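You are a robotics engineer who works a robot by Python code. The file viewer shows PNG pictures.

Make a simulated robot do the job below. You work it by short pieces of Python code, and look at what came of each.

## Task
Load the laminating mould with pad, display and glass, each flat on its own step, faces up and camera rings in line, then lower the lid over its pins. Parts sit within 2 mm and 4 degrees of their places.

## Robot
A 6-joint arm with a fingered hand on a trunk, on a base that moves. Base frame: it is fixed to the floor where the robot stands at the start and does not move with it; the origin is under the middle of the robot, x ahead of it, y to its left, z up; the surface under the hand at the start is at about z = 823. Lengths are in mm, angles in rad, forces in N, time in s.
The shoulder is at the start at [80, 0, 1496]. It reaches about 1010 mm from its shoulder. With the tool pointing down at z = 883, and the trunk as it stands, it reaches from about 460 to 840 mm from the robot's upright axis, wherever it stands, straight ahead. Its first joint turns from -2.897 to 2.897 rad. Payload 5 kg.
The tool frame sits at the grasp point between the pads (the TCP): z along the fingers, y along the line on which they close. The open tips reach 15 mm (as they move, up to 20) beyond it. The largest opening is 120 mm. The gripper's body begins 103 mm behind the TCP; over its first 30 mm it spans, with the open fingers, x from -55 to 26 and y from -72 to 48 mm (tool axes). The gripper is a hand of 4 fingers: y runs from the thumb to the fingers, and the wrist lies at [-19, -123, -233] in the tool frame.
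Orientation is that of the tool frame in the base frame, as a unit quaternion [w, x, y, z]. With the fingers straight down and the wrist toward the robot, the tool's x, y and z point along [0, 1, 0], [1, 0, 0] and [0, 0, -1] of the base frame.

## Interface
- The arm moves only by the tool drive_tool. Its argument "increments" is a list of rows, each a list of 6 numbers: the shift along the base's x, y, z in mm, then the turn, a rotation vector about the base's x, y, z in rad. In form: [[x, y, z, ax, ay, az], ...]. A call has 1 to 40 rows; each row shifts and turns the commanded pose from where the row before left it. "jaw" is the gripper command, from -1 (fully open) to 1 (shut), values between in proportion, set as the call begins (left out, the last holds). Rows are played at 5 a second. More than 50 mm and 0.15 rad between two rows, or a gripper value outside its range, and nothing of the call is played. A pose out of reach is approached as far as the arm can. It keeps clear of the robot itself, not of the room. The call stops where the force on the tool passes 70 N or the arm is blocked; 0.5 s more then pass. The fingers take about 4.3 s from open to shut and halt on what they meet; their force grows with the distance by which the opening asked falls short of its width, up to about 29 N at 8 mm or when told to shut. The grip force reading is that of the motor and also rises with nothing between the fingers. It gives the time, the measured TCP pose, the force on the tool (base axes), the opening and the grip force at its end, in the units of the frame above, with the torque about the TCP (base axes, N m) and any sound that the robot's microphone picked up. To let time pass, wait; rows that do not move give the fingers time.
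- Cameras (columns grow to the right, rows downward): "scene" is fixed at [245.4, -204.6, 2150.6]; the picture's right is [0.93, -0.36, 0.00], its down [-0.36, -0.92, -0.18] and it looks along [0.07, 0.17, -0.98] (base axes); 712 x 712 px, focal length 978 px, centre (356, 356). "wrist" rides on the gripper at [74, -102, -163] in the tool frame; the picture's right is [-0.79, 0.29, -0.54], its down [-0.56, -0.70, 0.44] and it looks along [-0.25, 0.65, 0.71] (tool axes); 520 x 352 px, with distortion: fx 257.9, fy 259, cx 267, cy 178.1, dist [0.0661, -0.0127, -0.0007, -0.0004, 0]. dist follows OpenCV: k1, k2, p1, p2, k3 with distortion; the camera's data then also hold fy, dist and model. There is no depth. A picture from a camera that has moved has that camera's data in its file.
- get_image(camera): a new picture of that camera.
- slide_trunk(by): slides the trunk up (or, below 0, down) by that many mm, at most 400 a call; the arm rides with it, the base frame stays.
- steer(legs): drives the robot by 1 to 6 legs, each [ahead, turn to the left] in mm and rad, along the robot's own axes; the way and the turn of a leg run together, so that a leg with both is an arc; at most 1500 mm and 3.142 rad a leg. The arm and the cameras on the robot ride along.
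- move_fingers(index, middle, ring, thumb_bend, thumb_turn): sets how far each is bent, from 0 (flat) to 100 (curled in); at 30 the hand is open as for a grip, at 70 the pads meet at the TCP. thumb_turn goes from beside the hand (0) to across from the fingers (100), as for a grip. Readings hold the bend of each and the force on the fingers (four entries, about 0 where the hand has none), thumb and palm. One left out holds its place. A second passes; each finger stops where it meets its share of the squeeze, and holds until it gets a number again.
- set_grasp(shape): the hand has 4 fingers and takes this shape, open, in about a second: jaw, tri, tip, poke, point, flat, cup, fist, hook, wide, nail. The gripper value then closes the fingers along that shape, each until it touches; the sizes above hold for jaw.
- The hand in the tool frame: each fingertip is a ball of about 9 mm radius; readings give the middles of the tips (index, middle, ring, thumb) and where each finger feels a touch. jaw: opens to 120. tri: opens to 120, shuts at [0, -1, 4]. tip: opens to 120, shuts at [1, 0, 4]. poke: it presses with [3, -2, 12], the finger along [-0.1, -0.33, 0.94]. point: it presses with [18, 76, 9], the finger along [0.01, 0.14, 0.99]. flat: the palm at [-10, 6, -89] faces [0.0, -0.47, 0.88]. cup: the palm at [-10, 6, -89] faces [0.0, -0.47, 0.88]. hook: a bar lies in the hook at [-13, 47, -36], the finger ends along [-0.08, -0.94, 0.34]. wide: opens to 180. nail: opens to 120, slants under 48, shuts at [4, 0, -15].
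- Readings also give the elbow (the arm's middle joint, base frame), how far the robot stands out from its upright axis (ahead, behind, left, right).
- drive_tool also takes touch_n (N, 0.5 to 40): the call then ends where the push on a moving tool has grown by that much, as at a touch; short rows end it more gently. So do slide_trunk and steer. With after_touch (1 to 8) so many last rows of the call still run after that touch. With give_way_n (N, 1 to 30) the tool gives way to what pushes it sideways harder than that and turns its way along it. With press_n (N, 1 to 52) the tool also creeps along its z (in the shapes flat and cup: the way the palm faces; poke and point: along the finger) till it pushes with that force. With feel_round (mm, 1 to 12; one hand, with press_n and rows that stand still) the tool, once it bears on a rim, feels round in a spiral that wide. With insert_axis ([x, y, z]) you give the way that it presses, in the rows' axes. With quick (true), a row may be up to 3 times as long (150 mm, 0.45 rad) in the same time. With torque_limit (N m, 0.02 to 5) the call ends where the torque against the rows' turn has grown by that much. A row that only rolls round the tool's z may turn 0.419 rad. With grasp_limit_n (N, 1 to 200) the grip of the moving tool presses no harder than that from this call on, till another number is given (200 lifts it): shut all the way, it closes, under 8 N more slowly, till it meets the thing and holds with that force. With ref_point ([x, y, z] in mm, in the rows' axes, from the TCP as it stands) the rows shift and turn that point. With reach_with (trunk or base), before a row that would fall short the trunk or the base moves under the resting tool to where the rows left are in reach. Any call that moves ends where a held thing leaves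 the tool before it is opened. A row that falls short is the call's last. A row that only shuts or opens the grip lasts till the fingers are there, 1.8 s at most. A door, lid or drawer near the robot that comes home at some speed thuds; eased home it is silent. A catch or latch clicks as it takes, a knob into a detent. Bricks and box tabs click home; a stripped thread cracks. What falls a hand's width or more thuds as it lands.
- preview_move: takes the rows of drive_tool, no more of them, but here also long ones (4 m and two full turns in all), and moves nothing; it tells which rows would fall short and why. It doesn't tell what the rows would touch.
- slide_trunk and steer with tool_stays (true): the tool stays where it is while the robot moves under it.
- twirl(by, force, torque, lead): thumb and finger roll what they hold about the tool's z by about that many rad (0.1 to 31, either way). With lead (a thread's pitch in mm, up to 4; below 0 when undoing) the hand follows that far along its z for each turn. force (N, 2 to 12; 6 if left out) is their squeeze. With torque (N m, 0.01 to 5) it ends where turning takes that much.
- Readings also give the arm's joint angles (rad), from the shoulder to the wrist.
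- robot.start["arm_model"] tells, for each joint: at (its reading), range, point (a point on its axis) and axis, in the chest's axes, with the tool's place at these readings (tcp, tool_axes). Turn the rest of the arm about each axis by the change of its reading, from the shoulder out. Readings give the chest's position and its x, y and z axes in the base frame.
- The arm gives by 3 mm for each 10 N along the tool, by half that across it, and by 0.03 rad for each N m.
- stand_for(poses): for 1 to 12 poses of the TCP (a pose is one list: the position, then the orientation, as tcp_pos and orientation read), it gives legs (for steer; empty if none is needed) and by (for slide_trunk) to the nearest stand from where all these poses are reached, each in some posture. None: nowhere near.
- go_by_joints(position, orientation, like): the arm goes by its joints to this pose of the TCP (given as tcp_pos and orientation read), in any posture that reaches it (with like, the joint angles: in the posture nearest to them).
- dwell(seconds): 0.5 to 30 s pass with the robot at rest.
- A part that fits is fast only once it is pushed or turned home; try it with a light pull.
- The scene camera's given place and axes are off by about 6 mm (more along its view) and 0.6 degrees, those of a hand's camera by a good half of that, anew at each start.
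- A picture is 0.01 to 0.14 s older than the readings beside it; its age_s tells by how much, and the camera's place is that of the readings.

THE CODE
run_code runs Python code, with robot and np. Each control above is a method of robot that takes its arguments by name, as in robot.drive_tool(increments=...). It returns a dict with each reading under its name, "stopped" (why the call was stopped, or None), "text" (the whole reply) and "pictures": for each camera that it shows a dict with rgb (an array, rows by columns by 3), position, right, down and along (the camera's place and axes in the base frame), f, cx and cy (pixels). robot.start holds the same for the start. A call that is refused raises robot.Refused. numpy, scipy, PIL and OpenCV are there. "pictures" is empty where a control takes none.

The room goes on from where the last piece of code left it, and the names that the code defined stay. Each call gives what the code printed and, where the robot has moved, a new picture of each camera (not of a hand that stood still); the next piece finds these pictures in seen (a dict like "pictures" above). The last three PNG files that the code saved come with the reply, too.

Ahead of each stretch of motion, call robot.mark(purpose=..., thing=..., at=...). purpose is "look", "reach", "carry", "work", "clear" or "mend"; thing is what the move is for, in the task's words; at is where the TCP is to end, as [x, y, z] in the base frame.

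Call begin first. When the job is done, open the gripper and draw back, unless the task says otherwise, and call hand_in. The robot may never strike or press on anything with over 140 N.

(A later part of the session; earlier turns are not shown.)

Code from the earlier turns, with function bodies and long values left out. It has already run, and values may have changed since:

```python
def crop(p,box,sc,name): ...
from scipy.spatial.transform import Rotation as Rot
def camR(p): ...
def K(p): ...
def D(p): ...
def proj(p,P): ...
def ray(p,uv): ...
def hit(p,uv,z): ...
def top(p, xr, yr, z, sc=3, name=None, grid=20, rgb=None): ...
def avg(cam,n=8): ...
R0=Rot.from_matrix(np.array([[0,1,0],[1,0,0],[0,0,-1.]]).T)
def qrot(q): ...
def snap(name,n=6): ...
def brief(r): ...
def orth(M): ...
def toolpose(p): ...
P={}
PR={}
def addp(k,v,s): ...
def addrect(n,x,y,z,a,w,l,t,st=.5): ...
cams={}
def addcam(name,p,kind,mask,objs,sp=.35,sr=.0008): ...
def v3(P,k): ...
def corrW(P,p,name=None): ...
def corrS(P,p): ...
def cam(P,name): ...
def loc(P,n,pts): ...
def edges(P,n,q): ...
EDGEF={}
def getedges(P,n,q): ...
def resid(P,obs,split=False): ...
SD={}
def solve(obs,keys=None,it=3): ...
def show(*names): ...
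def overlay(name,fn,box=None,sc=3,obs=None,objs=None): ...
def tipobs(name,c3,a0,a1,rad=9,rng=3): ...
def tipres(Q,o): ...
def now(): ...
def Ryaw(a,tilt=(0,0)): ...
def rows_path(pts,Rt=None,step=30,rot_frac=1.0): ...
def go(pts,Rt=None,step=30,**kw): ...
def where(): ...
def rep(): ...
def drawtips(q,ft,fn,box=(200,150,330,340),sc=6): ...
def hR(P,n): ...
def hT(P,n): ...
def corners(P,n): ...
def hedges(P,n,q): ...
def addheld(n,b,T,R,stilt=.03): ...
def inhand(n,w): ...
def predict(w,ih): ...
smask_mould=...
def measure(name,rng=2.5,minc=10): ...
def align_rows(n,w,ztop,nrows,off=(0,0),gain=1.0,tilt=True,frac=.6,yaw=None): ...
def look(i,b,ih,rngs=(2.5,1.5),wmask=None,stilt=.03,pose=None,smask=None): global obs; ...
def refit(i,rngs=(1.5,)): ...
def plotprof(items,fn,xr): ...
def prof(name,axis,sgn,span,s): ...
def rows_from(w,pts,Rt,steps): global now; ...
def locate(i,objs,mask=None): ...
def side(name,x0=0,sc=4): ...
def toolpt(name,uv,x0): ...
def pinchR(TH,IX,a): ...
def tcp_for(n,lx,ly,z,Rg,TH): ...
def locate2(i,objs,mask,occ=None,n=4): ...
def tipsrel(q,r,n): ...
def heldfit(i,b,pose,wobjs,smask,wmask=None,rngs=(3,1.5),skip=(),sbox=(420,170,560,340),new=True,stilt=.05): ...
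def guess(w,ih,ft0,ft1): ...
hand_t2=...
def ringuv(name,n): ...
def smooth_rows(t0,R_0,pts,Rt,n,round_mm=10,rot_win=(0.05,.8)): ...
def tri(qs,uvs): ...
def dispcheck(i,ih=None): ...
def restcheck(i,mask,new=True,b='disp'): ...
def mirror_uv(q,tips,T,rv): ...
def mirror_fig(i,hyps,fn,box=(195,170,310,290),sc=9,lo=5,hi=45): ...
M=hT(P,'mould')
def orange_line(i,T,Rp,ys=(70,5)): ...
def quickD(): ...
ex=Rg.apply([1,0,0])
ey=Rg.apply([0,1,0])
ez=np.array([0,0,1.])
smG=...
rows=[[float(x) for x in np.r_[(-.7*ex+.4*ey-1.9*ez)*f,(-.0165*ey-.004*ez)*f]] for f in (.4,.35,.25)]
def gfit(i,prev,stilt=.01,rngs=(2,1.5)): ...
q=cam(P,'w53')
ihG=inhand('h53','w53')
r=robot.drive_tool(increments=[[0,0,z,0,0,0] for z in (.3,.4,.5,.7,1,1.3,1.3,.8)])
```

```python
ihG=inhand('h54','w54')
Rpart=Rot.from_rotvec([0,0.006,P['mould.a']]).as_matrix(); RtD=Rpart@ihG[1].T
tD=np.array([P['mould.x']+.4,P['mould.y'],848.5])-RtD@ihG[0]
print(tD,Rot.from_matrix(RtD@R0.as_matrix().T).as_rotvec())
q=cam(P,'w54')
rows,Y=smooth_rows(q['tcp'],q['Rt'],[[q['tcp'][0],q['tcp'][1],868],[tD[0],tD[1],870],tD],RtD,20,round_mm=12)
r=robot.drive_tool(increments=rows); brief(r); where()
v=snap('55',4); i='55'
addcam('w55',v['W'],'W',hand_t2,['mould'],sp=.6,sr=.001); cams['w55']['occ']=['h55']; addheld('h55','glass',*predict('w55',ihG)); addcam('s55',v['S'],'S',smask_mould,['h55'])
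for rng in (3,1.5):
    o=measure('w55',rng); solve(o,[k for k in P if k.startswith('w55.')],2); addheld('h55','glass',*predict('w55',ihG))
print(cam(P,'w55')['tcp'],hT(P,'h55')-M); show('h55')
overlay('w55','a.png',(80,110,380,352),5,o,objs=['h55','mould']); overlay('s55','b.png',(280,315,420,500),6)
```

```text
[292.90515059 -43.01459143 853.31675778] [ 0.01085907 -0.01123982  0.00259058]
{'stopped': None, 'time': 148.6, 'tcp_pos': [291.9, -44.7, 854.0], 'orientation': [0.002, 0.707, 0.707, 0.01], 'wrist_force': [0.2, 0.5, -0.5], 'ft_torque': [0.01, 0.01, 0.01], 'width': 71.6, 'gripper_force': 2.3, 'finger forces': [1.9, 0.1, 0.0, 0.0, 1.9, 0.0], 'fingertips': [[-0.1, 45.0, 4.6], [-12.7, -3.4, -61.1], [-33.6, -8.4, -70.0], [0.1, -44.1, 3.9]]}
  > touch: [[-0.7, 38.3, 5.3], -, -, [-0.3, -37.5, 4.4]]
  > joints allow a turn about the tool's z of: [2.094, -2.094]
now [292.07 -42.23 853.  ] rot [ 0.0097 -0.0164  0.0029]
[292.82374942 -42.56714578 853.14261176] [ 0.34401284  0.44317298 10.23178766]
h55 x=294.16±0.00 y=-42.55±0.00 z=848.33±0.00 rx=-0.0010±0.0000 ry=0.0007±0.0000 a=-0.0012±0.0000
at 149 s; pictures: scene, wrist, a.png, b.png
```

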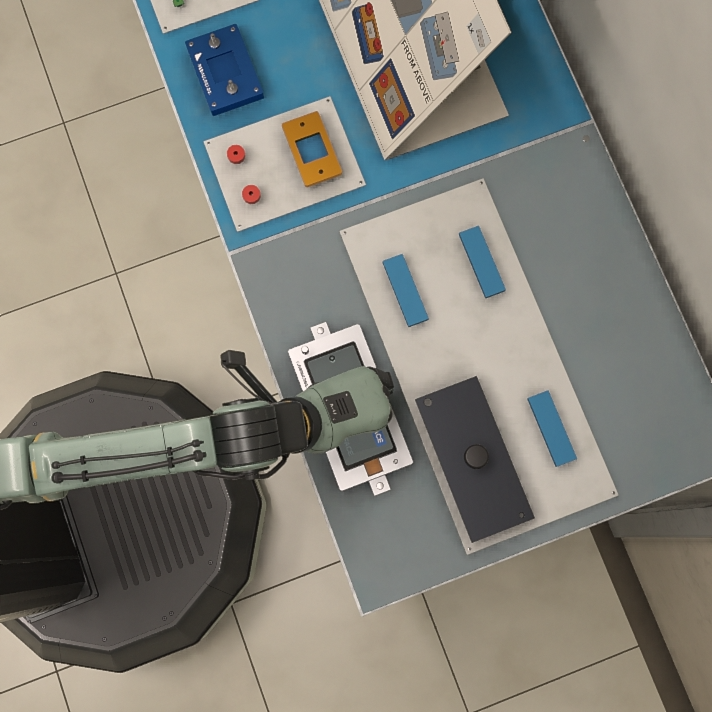

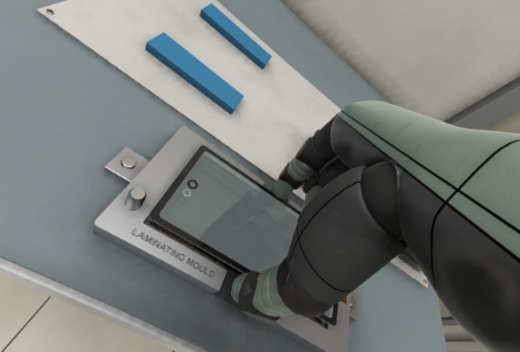

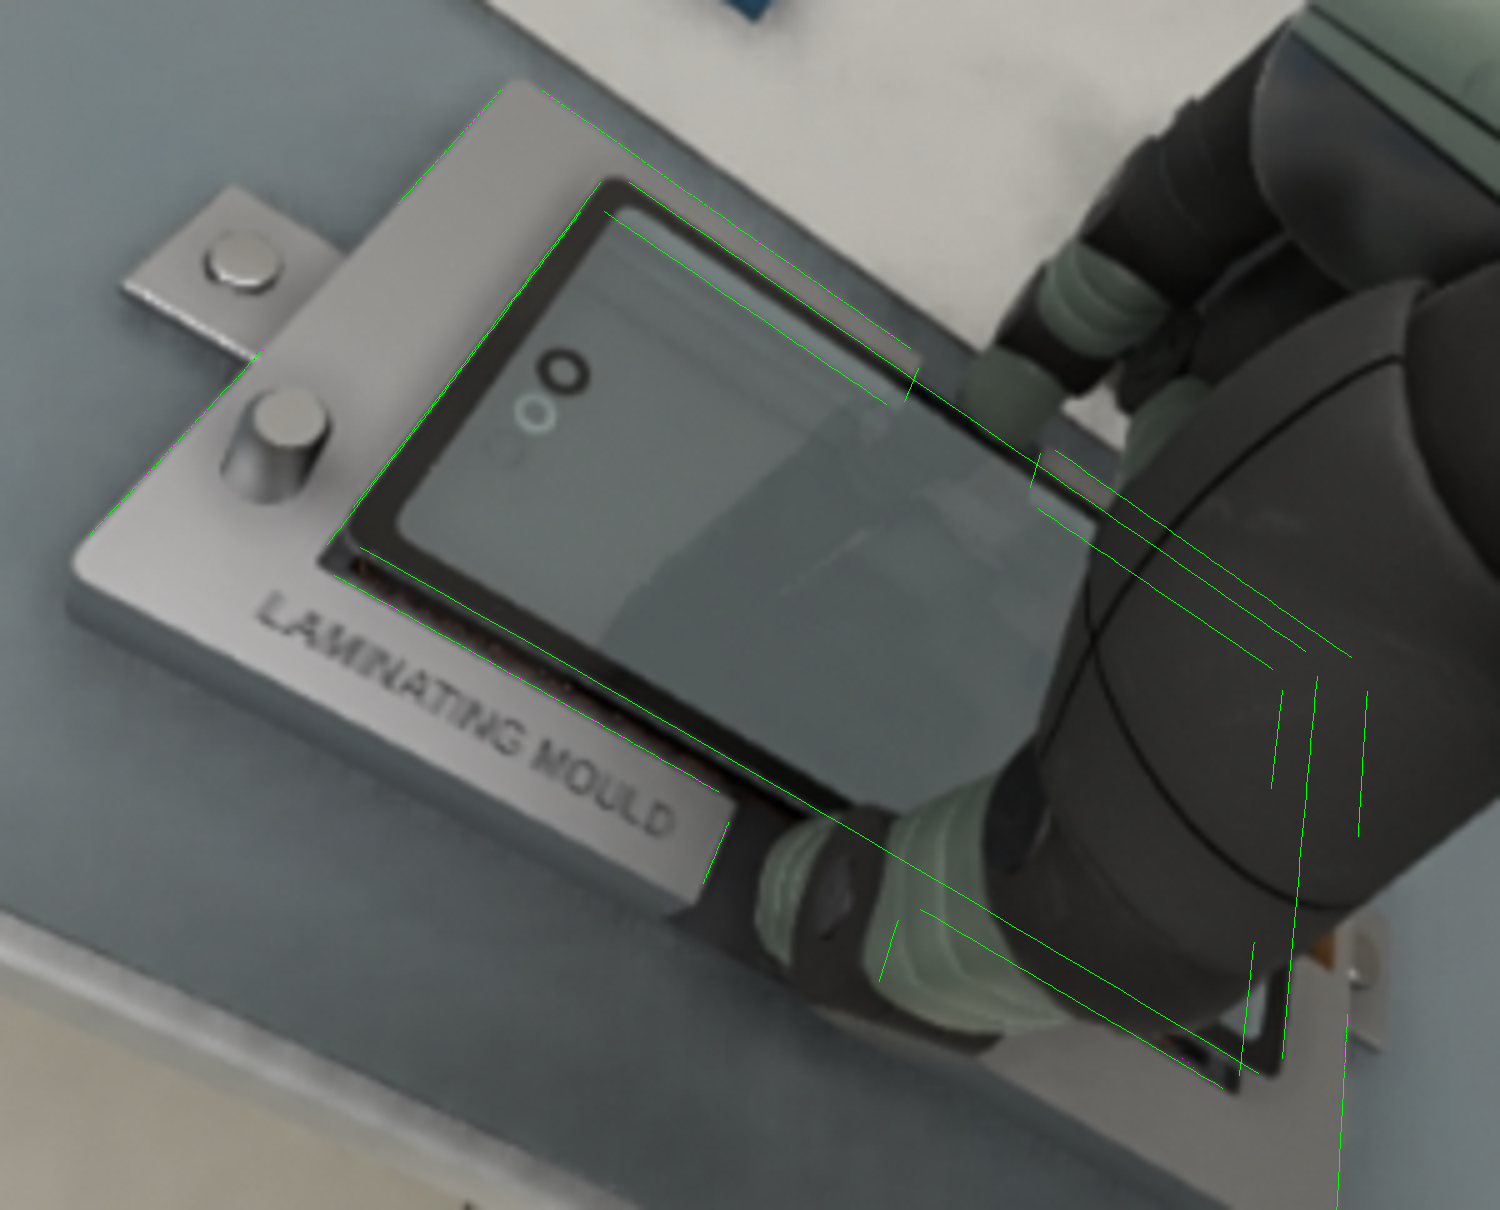

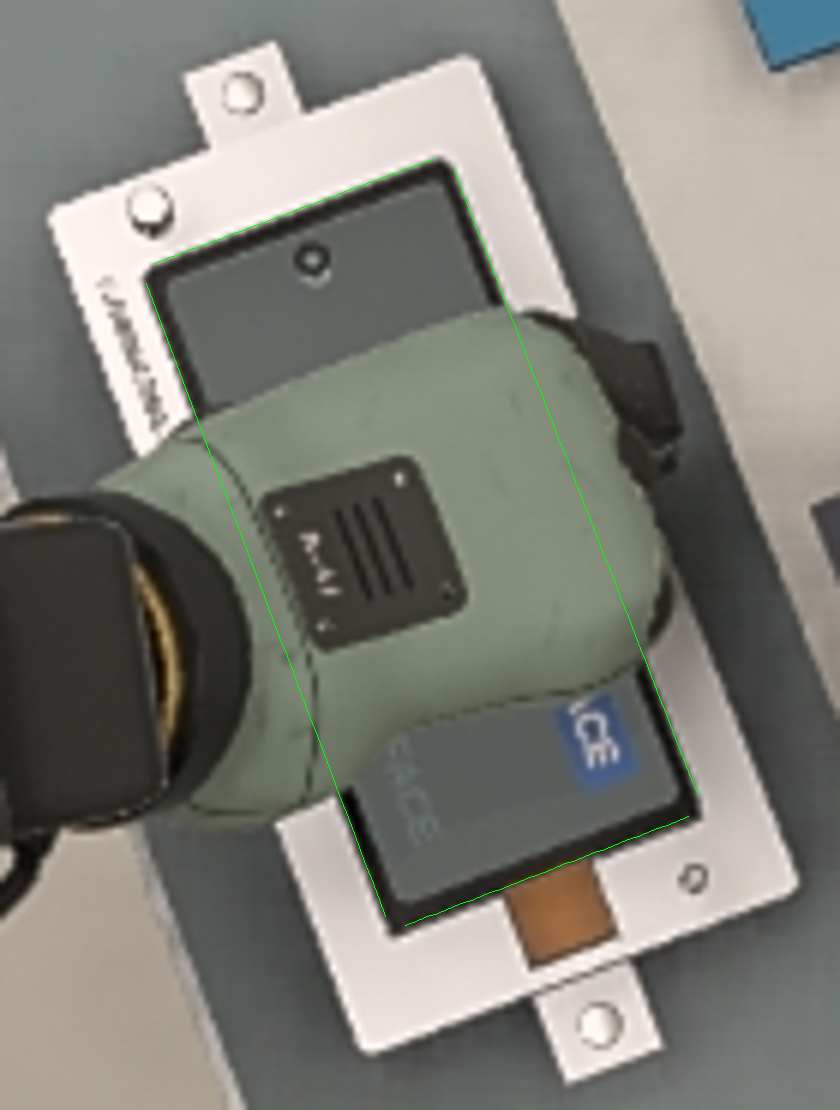

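```python
def darkring(name,n):
    q=cam(P,name); c=proj(q,hT(P,n)+hR(P,n)@[0,68.0,0]); g=-q['f32'].mean(-1); rad=7 if cams[name]['kind']=='W' else 3.8
    Y,X=np.mgrid[:g.shape[0],:g.shape[1]]
    for _ in range(4):
        m=(X-c[0])**2+(Y-c[1])**2<rad**2; w=np.clip(g[m]-np.percentile(g[m],35)-6,0,None); c=np.array([(w*X[m]).sum(),(w*Y[m]).sum()])/w.sum()
    return c
def glasscheck(i):
    i=str(i); h='h'+i; v=snap(i,4)
    addcam('w'+i,v['W'],'W',hand_t2,['mould'],sp=.6,sr=.001); cams['w'+i]['occ']=[h]; addheld(h,'glass',*predict('w'+i,ihG)); addcam('s'+i,v['S'],'S',smask_mould,[h])
    for rng in (3,1.5):
        o=measure('w'+i,rng); solve(o,[k for k in P if k.startswith('w'+i+'.')],2); addheld(h,'glass',*predict('w'+i,ihG))
    print('tcp',cam(P,'w'+i)['tcp'].round(2),'rel',(hT(P,h)-M).round(2),Rot.from_matrix(hR(P,h)).as_rotvec().round(4),'ring px',darkring('w'+i,h).round(2))
    overlay('w'+i,'a.png',(80,110,380,352),4,objs=[h]); overlay('s'+i,'b.png',(280,315,420,500),5)
print(darkring('w54','h54'),darkring('w55','h55'))
rows=align_rows('h55','w55',841.2,6,off=(0.1,0),frac=.5,tilt=False)
for k in range(3): rows[k][4]+=.0015
r=robot.drive_tool(increments=rows); brief(r); glasscheck(56)
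```

```text
[192.07557277 183.9621891 ] [192.15243099 183.93232633]
shift [-0.24 -0.44 -7.13] turn [ 0.      0.     -0.0004]
{'stopped': None, 'time': 150.1, 'tcp_pos': [293.1, -43.7, 847.4], 'orientation': [0.002, 0.707, 0.707, 0.01], 'wrist_force': [-0.3, 0.1, -0.3], 'ft_torque': [0.0, 0.0, 0.02], 'width': 71.4, 'gripper_force': 2.7, 'finger forces': [2.2, 0.1, 0.1, 0.1, 2.2, 0.0], 'fingertips': [[-0.1, 45.0, 4.6], [-12.7, -3.4, -61.1], [-33.6, -8.4, -70.0], [0.1, -44.1, 3.9]]}
  > touch: [[-0.4, 38.1, 5.3], -, -, [0.2, -37.5, 3.4]]
  > joints allow a turn about the tool's z of: [2.094, -2.094]
tcp [292.57 -43.52 846.01] rel [ 0.09 -0.5   3.1 ] [ 0.0001  0.0004 -0.0013] ring px [192.12 184.09]
at 150 s; pictures: scene, wrist, a.png, b.png
```

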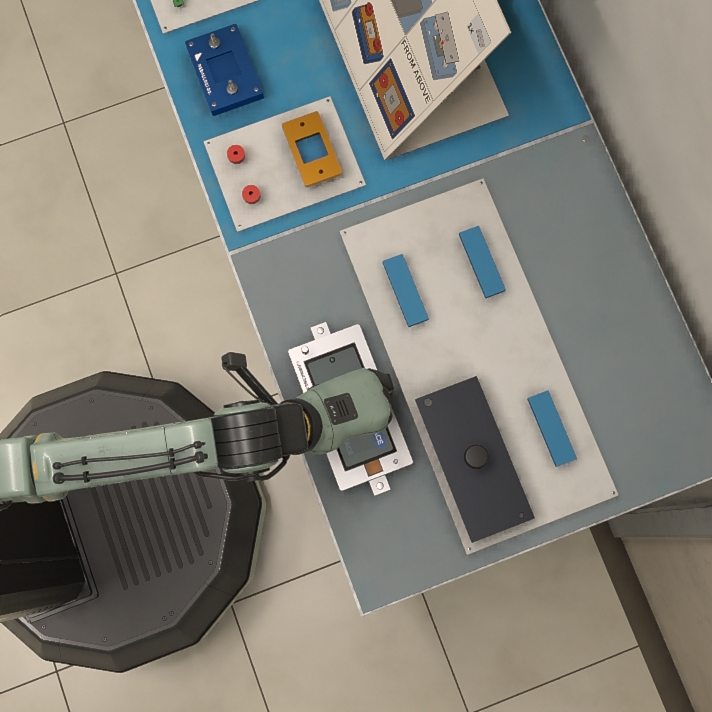

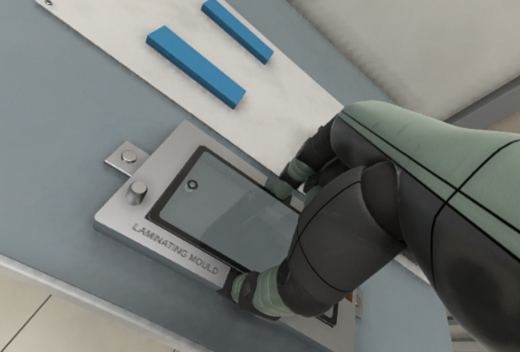

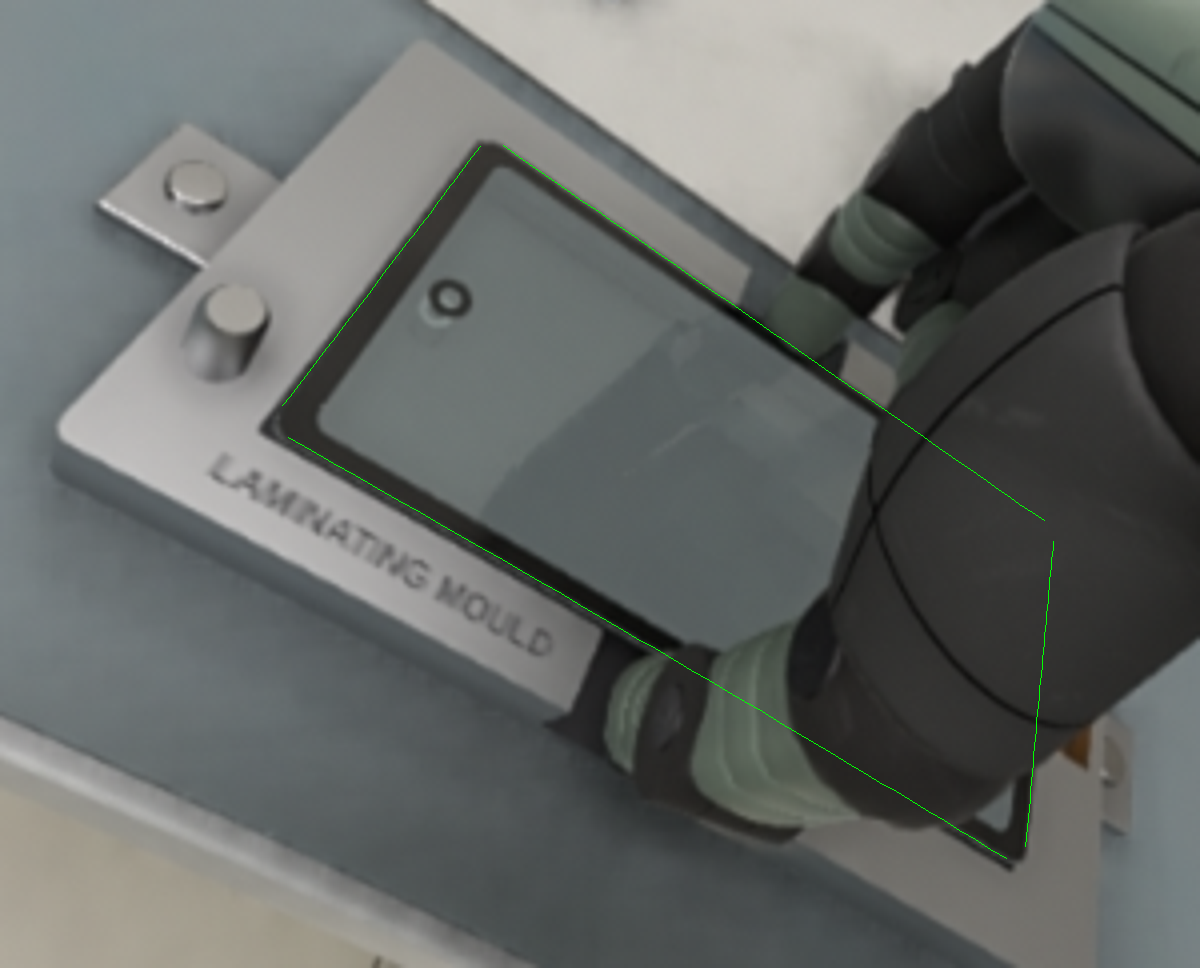

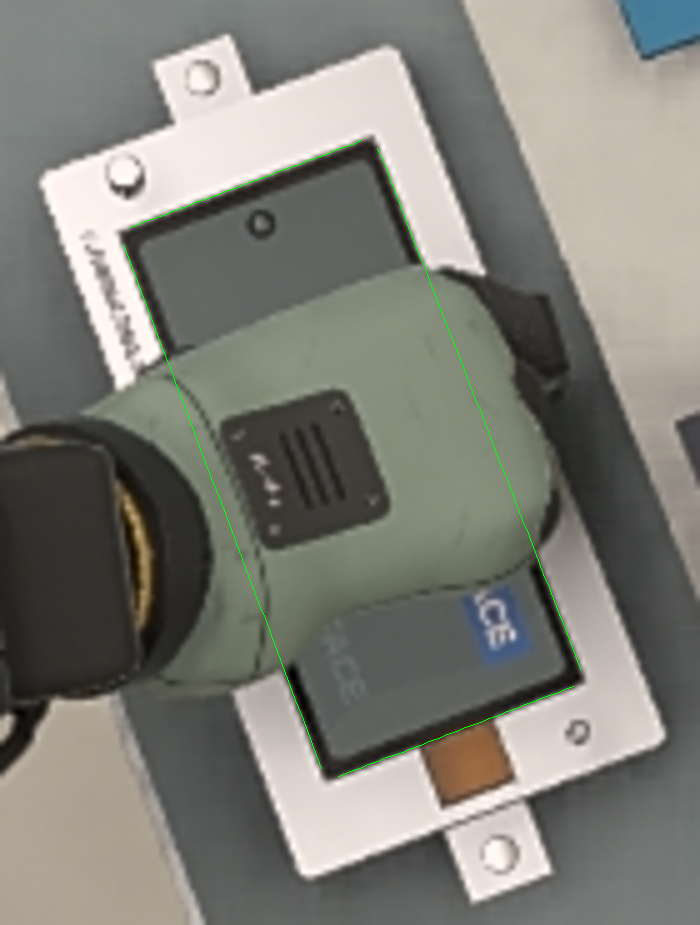

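```python
rows=[[0,.22,-.3,0,.003,0],[0,.2,-.4,0,.003,0],[0,0,-.6,0,0,0],[0,0,-.6,0,0,0],[0,0,-.4,0,0,0]]
r=robot.drive_tool(increments=rows); brief(r); glasscheck(57)
```

```text
{'stopped': None, 'time': 151.2, 'tcp_pos': [293.4, -42.3, 845.3], 'orientation': [-0.001, 0.707, 0.707, 0.008], 'wrist_force': [-0.5, -0.1, -0.3], 'ft_torque': [0.01, 0.02, 0.01], 'width': 71.2, 'gripper_force': 2.5, 'finger forces': [2.5, 0.0, 0.0, 0.1, 2.4, 0.1], 'fingertips': [[1.2, 45.3, 6.0], [-12.0, -5.2, -62.1], [-33.6, -8.4, -70.0], [-1.2, -44.8, 3.0]]}
  > touch: [[0.3, 37.4, 5.1], -, -, [-0.5, -36.7, 4.4]]
  > joints allow a turn about the tool's z of: [2.094, -2.094]
tcp [292.58 -42.53 844.56] rel [0.06 0.5  1.64] [ 0.0033  0.0086 -0.0016] ring px [191.09 185.83]
at 151 s; pictures: scene, wrist, a.png, b.png
```

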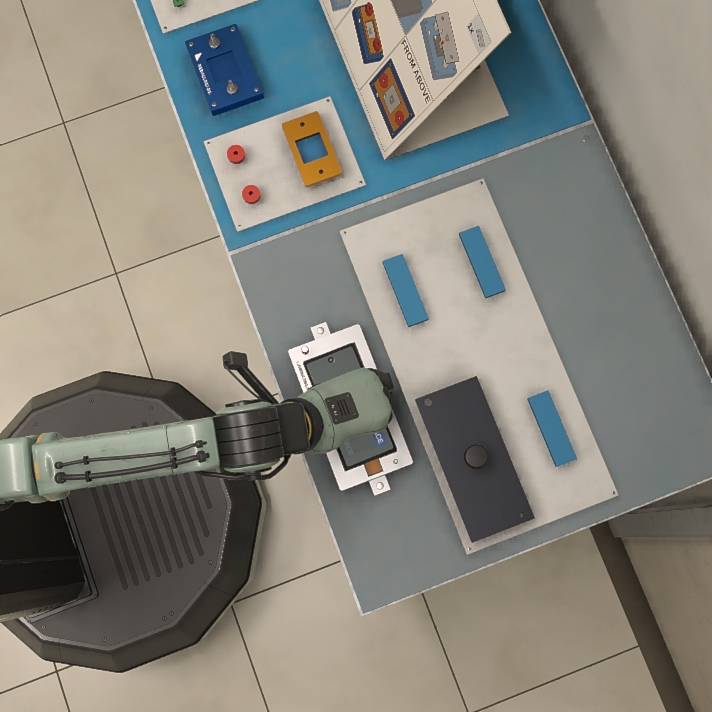

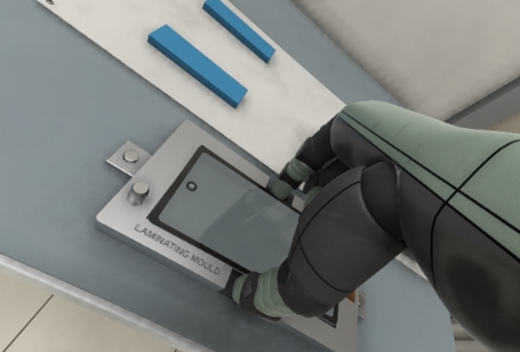

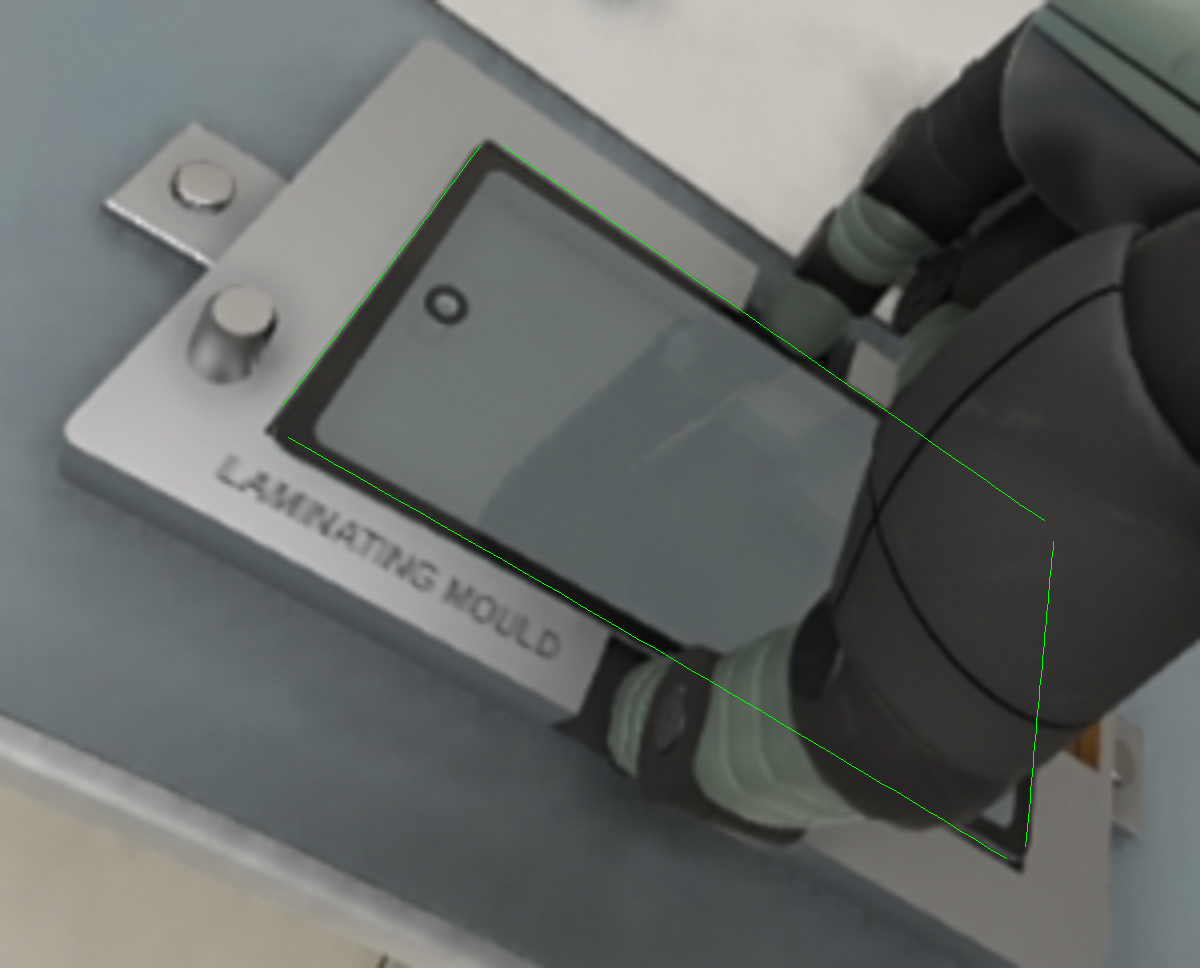

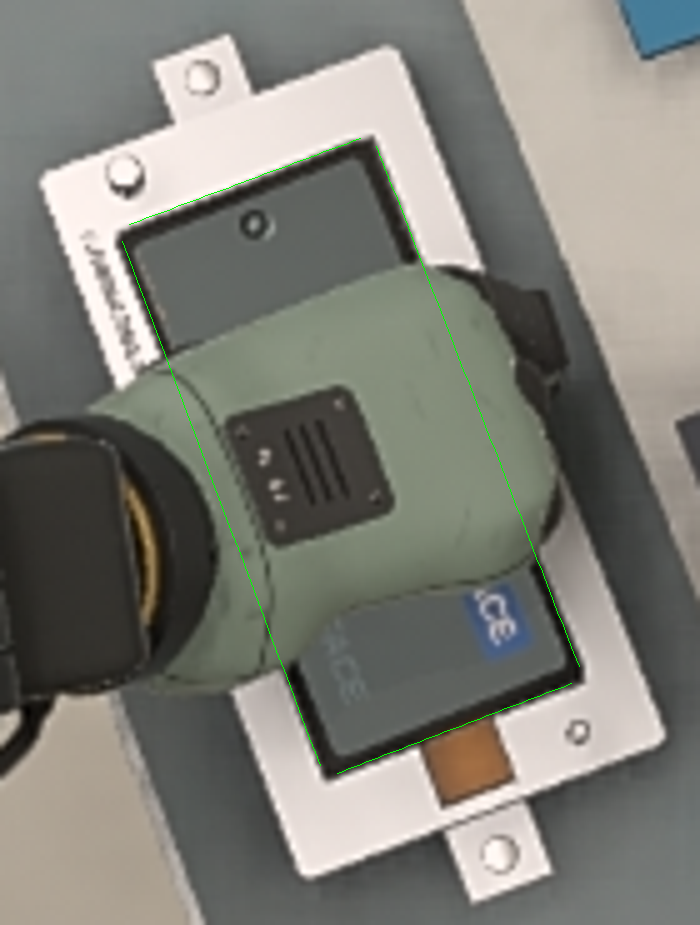

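```python
def gedges(P,n,q):
    w,l1,l2=P['gin.w']/2,P['gin.l1'],P['gin.l2']; R=hR(P,n); T=hT(P,n); m=4
    E={'ix+':[[w,-l2+m,0],[w,l1-m,0]],'ix-':[[-w,-l2+m,0],[-w,l1-m,0]],'iy+':[[-w+m,l1,0],[-7,l1,0]],'iy+b':[[7,l1,0],[w-m,l1,0]],'iy-':[[-w+m,-l2,0],[w-m,-l2,0]]}
    return {k:np.array(e,float)@R.T+T for k,e in E.items()}
addp('gin.w',68,2); addp('gin.l1',74.3,2); addp('gin.l2',74.3,2)
def gmeasure(i,rng):
    h='h'+i; EDGEF[h]=gedges; out=[]
    for k in 'ws':
        c=cams[k+i]; ob=c['objs']; c['objs']=[h]
        try: out+=measure(k+i,rng if k=='w' else min(rng,1.0),5)
        finally: c['objs']=ob
    return out
for rng in (2,1.2,1.):
    o=gmeasure('55',rng)+gmeasure('56',rng); solve([x for x in o if x['cam'][0]=='w'],['gin.w','gin.l1','gin.l2'],2)
print(P['gin.w'],P['gin.l1'],P['gin.l2'])
def rep(o):
    for oo,rr in zip(o,resid(P,o)): print(' ',oo['cam'],oo['k'],len(rr),round(np.median(rr),2),round(rr.std(),2),end=';')
    print()
rep(o)
def ginfit(i,rngs=(1.6,1.2,1.)):
    h='h'+i
    for rng in rngs:
        o=gmeasure(i,rng); solve(o,[k for k in P if k.startswith(h+'.')],2)
    print(i,'rel',(hT(P,h)-M).round(2),Rot.from_matrix(hR(P,h)).as_rotvec().round(4),'sd',[round(SD[h+'.'+k],3) for k in ('x','y','z','rx','ry','a')]); return o
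for i in ('55','56'): ginfit(i)
P['h57.a']+=.02; PR['h57.a']=(P['h57.a'],.05)
o=ginfit('57'); rep(o)
overlay('w57','a.png',(120,130,360,352),6,o,objs=['h57']); overlay('s57','b.png',(280,315,420,500),6,o)
```

```text
67.82734774920804 74.89664197057384 75.11202220409912
  w55 ix+ 62 0.3 0.09;  w55 ix- 71 0.1 0.09;  w55 iy+ 26 0.0 0.08;  w55 iy+b 20 0.05 0.05;  w55 iy- 7 0.09 0.14;  s55 ix+ 23 0.27 0.08;  s55 ix- 22 0.03 0.1;  s55 iy+ 14 0.13 0.11;  s55 iy+b 14 0.23 0.1;  s55 iy- 37 -0.13 0.1;  w56 ix+ 62 0.5 0.15;  w56 ix- 71 0.2 0.13;  w56 iy+ 26 -0.1 0.05;  w56 iy+b 20 0.05 0.07;  w56 iy- 7 -0.01 0.14;  s56 ix+ 23 0.27 0.07;  s56 ix- 23 -0.07 0.08;  s56 iy+ 14 -0.07 0.11;  s56 iy+b 14 0.03 0.09;  s56 iy- 37 -0.23 0.1;
55 rel [ 0.11  0.46 10.3 ] [0.0041 0.0093 0.0003] sd [np.float64(0.067), np.float64(0.032), np.float64(0.097), np.float64(0.002), np.float64(0.002), np.float64(0.001)]
56 rel [-0.02 -0.53  2.87] [-0.0002  0.0068  0.0003] sd [np.float64(0.067), np.float64(0.032), np.float64(0.097), np.float64(0.002), np.float64(0.002), np.float64(0.001)]
57 rel [-0.36  0.4   1.44] [0.0028 0.0111 0.0196] sd [np.float64(0.067), np.float64(0.032), np.float64(0.1), np.float64(0.002), np.float64(0.002), np.float64(0.001)]
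  w57 ix+ 62 -0.0 0.11;  w57 ix- 70 0.01 0.1;  w57 iy+ 26 0.09 0.07;  w57 iy+b 20 0.01 0.06;  w57 iy- 6 -0.03 0.12;  s57 ix+ 23 0.17 0.1;  s57 ix- 23 -0.17 0.12;  s57 iy+ 14 -0.02 0.11;  s57 iy+b 14 0.08 0.1;  s57 iy- 37 -0.23 0.1;
at 151 s; pictures: a.png, b.png
```

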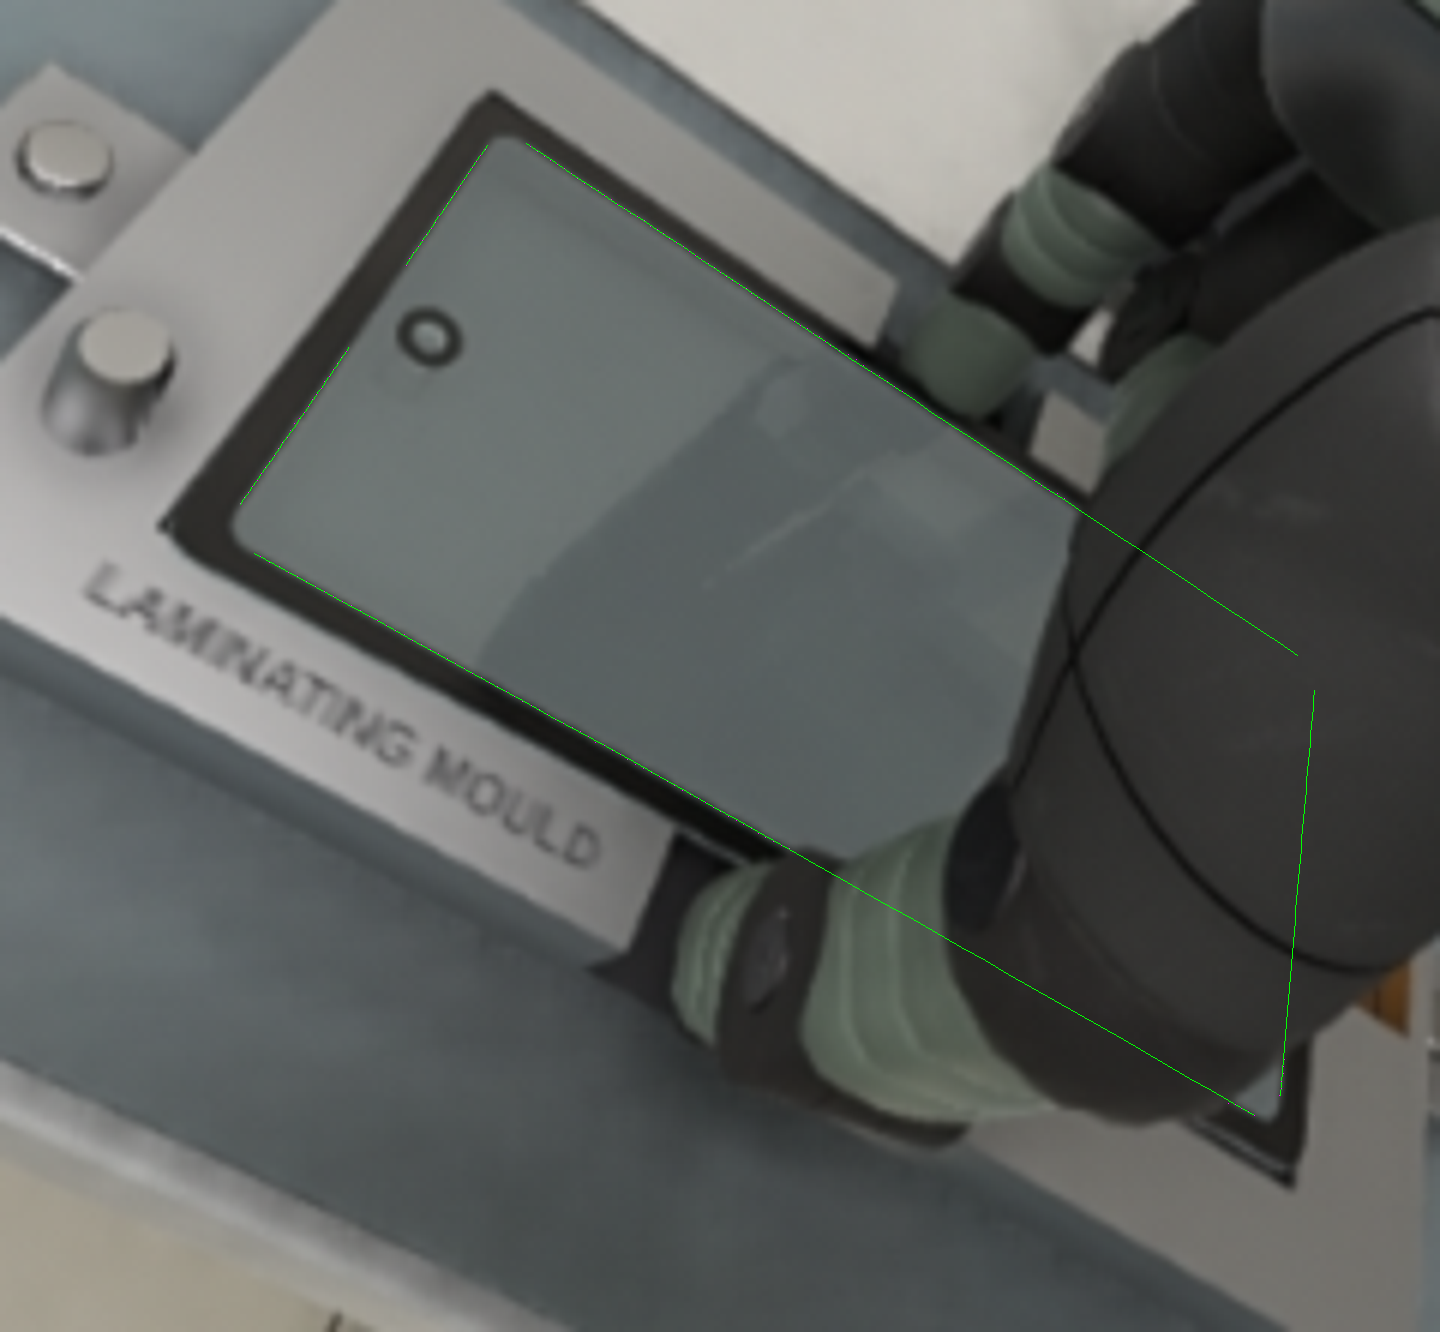

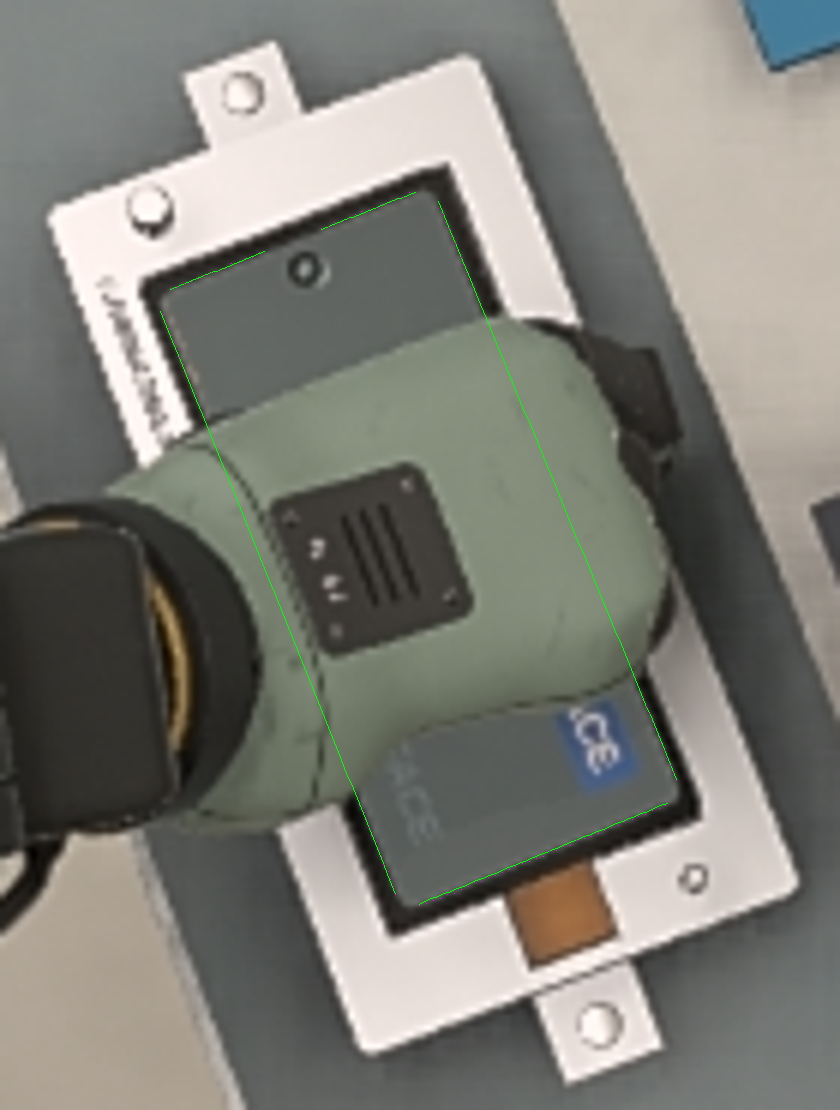

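```python
ihG=inhand('h57','w57')
rows=[[.1,-.08,0,-.0005,-.0005,-.0066]]*3
r=robot.drive_tool(increments=rows); brief(r); glasscheck(58); o=ginfit('58'); overlay('w58','a.png',(120,130,360,352),5,o,objs=['h58'])
```

```text
{'stopped': None, 'time': 151.9, 'tcp_pos': [293.5, -42.5, 845.1], 'orientation': [-0.002, 0.711, 0.703, 0.009], 'wrist_force': [-0.2, 0.0, -0.8], 'ft_torque': [-0.02, 0.04, 0.0], 'width': 71.2, 'gripper_force': 2.7, 'finger forces': [2.6, 0.0, 0.1, 0.0, 2.4, 0.0], 'fingertips': [[1.2, 45.3, 6.0], [-12.0, -5.2, -62.1], [-33.6, -8.4, -70.0], [-0.5, -45.1, 3.0]]}
  > touch: [[0.1, 37.8, 5.0], -, -, [-0.1, -37.6, 3.9]]
  > joints allow a turn about the tool's z of: [2.094, -2.094]
tcp [292.74 -42.72 844.35] rel [-0.2   0.2   1.24] [0.0023 0.0109 0.0041] ring px [191.27 184.81]
58 rel [-0.17  0.44  1.19] [ 0.0083  0.01   -0.0024] sd [np.float64(0.068), np.float64(0.031), np.float64(0.102), np.float64(0.002), np.float64(0.002), np.float64(0.001)]
at 152 s; pictures: scene, wrist, b.png, a.png
```

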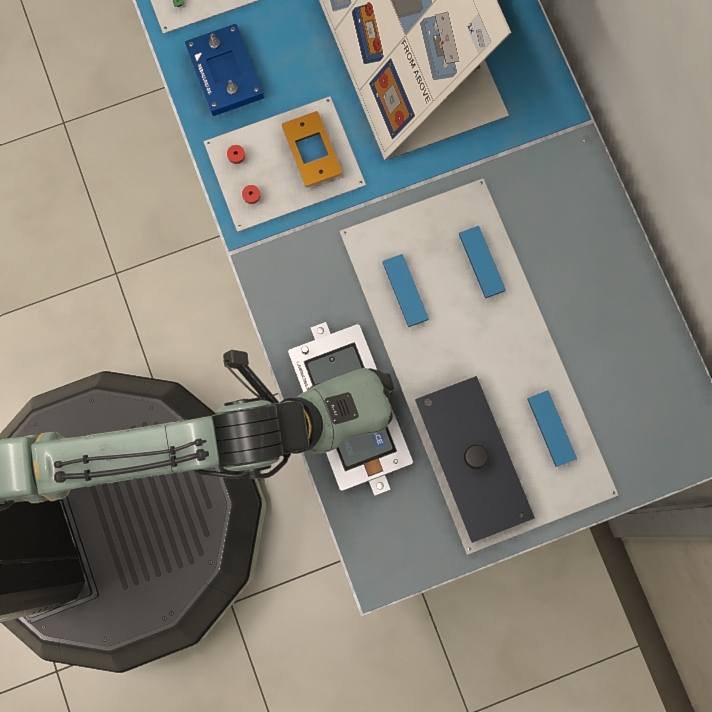

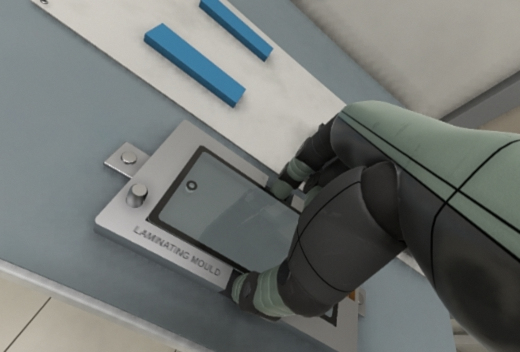

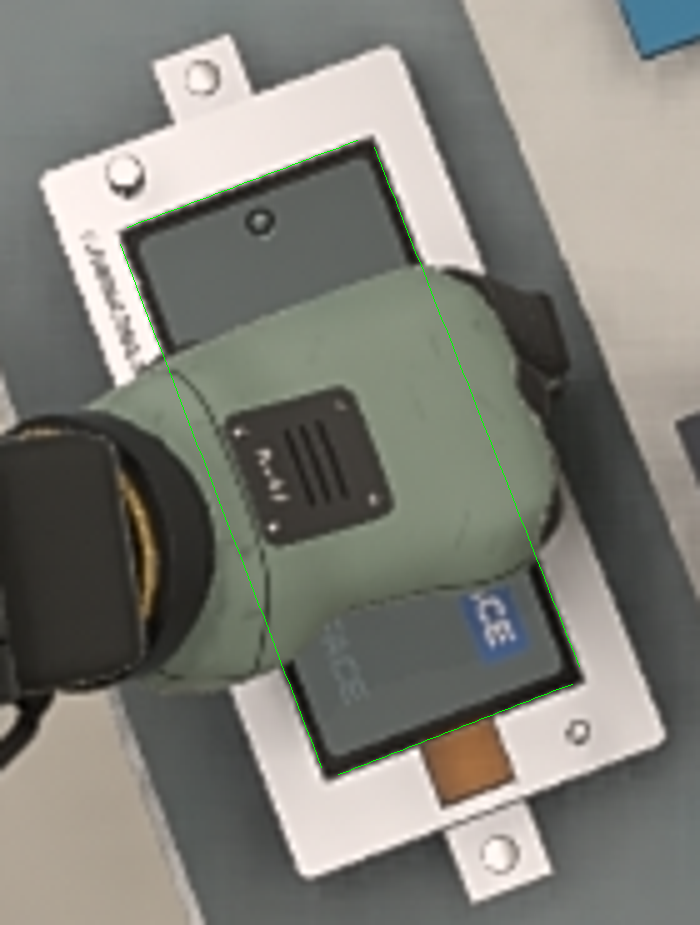

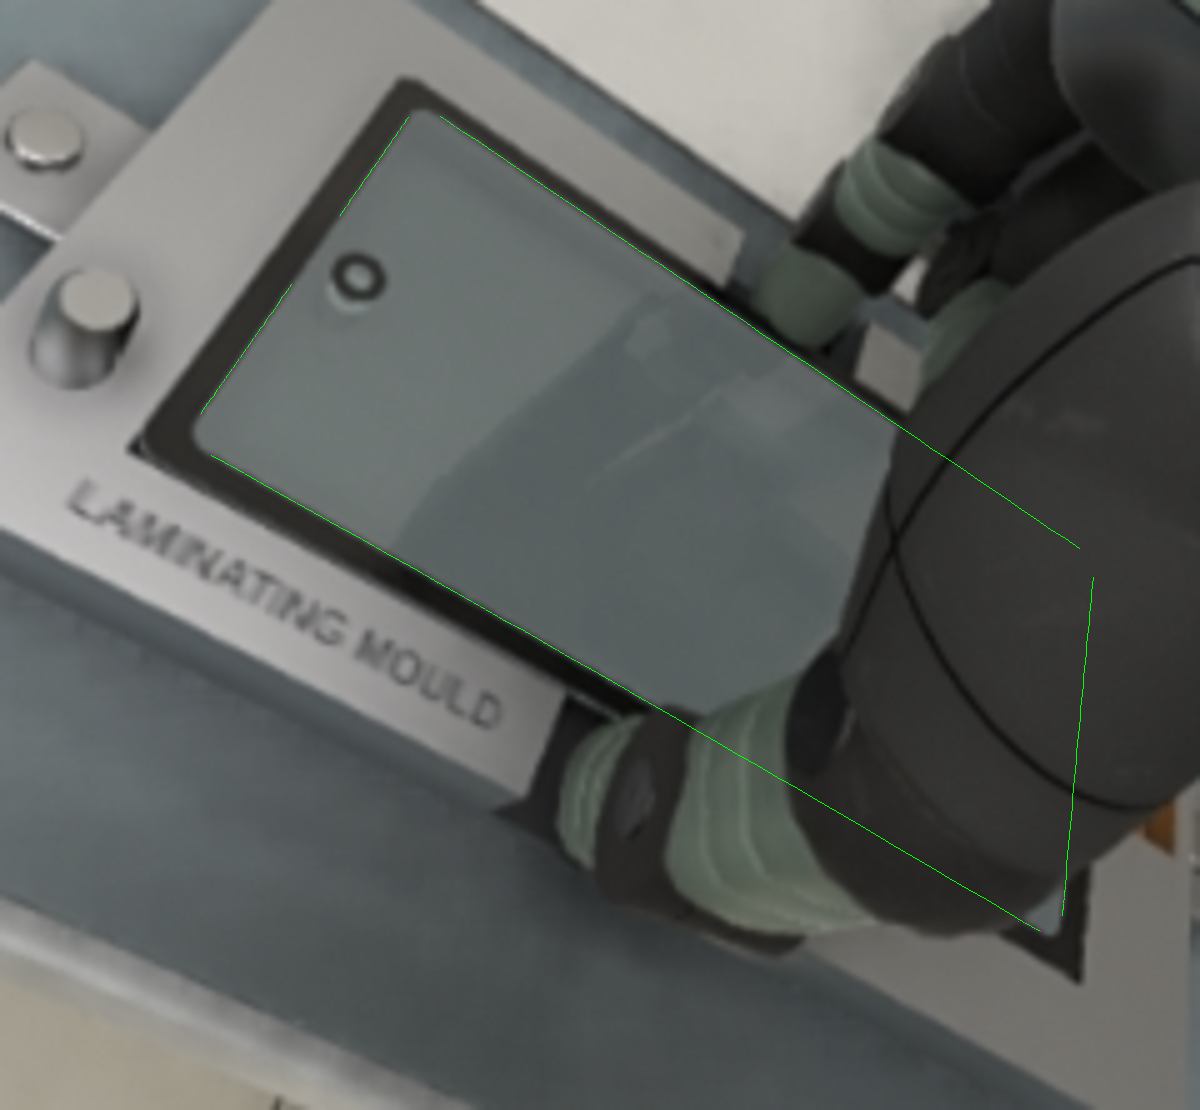

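```python
ihG=inhand('h58','w58')
rows=[[.1,-.18,-.2,0,0,0],[.1,-.14,-.35,0,0,0],[0,0,-.35,0,0,0]]
r=robot.drive_tool(increments=rows); brief(r); glasscheck(59); o=ginfit('59'); overlay('w59','a.png',(120,130,360,352),5,o,objs=['h59'])
```

```text
{'stopped': None, 'time': 153.0, 'tcp_pos': [293.4, -43.8, 843.5], 'orientation': [-0.002, 0.714, 0.7, 0.008], 'wrist_force': [0.9, -1.1, -0.5], 'ft_torque': [-0.02, 0.0, 0.0], 'width': 71.2, 'gripper_force': 2.5, 'finger forces': [2.4, 0.0, 0.0, 0.0, 2.3, 0.0], 'fingertips': [[0.2, 45.1, 5.0], [-12.0, -5.2, -62.1], [-33.6, -8.4, -70.0], [-0.5, -45.1, 3.0]]}
  > touch: [[-0.2, 38.3, 5.5], -, -, [0.0, -37.5, 3.8]]
  > joints allow a turn about the tool's z of: [2.094, -2.094]
tcp [292.69 -43.13 843.13] rel [-0.23  0.03 -0.04] [ 0.0093  0.0104 -0.01  ] ring px [191.07 185.37]
59 rel [-0.02 -0.05 -0.08] [ 0.0002  0.0091 -0.006 ] sd [np.float64(0.066), np.float64(0.032), np.float64(0.1), np.float64(0.002), np.float64(0.002), np.float64(0.001)]
at 153 s; pictures: scene, wrist, b.png, a.png
```

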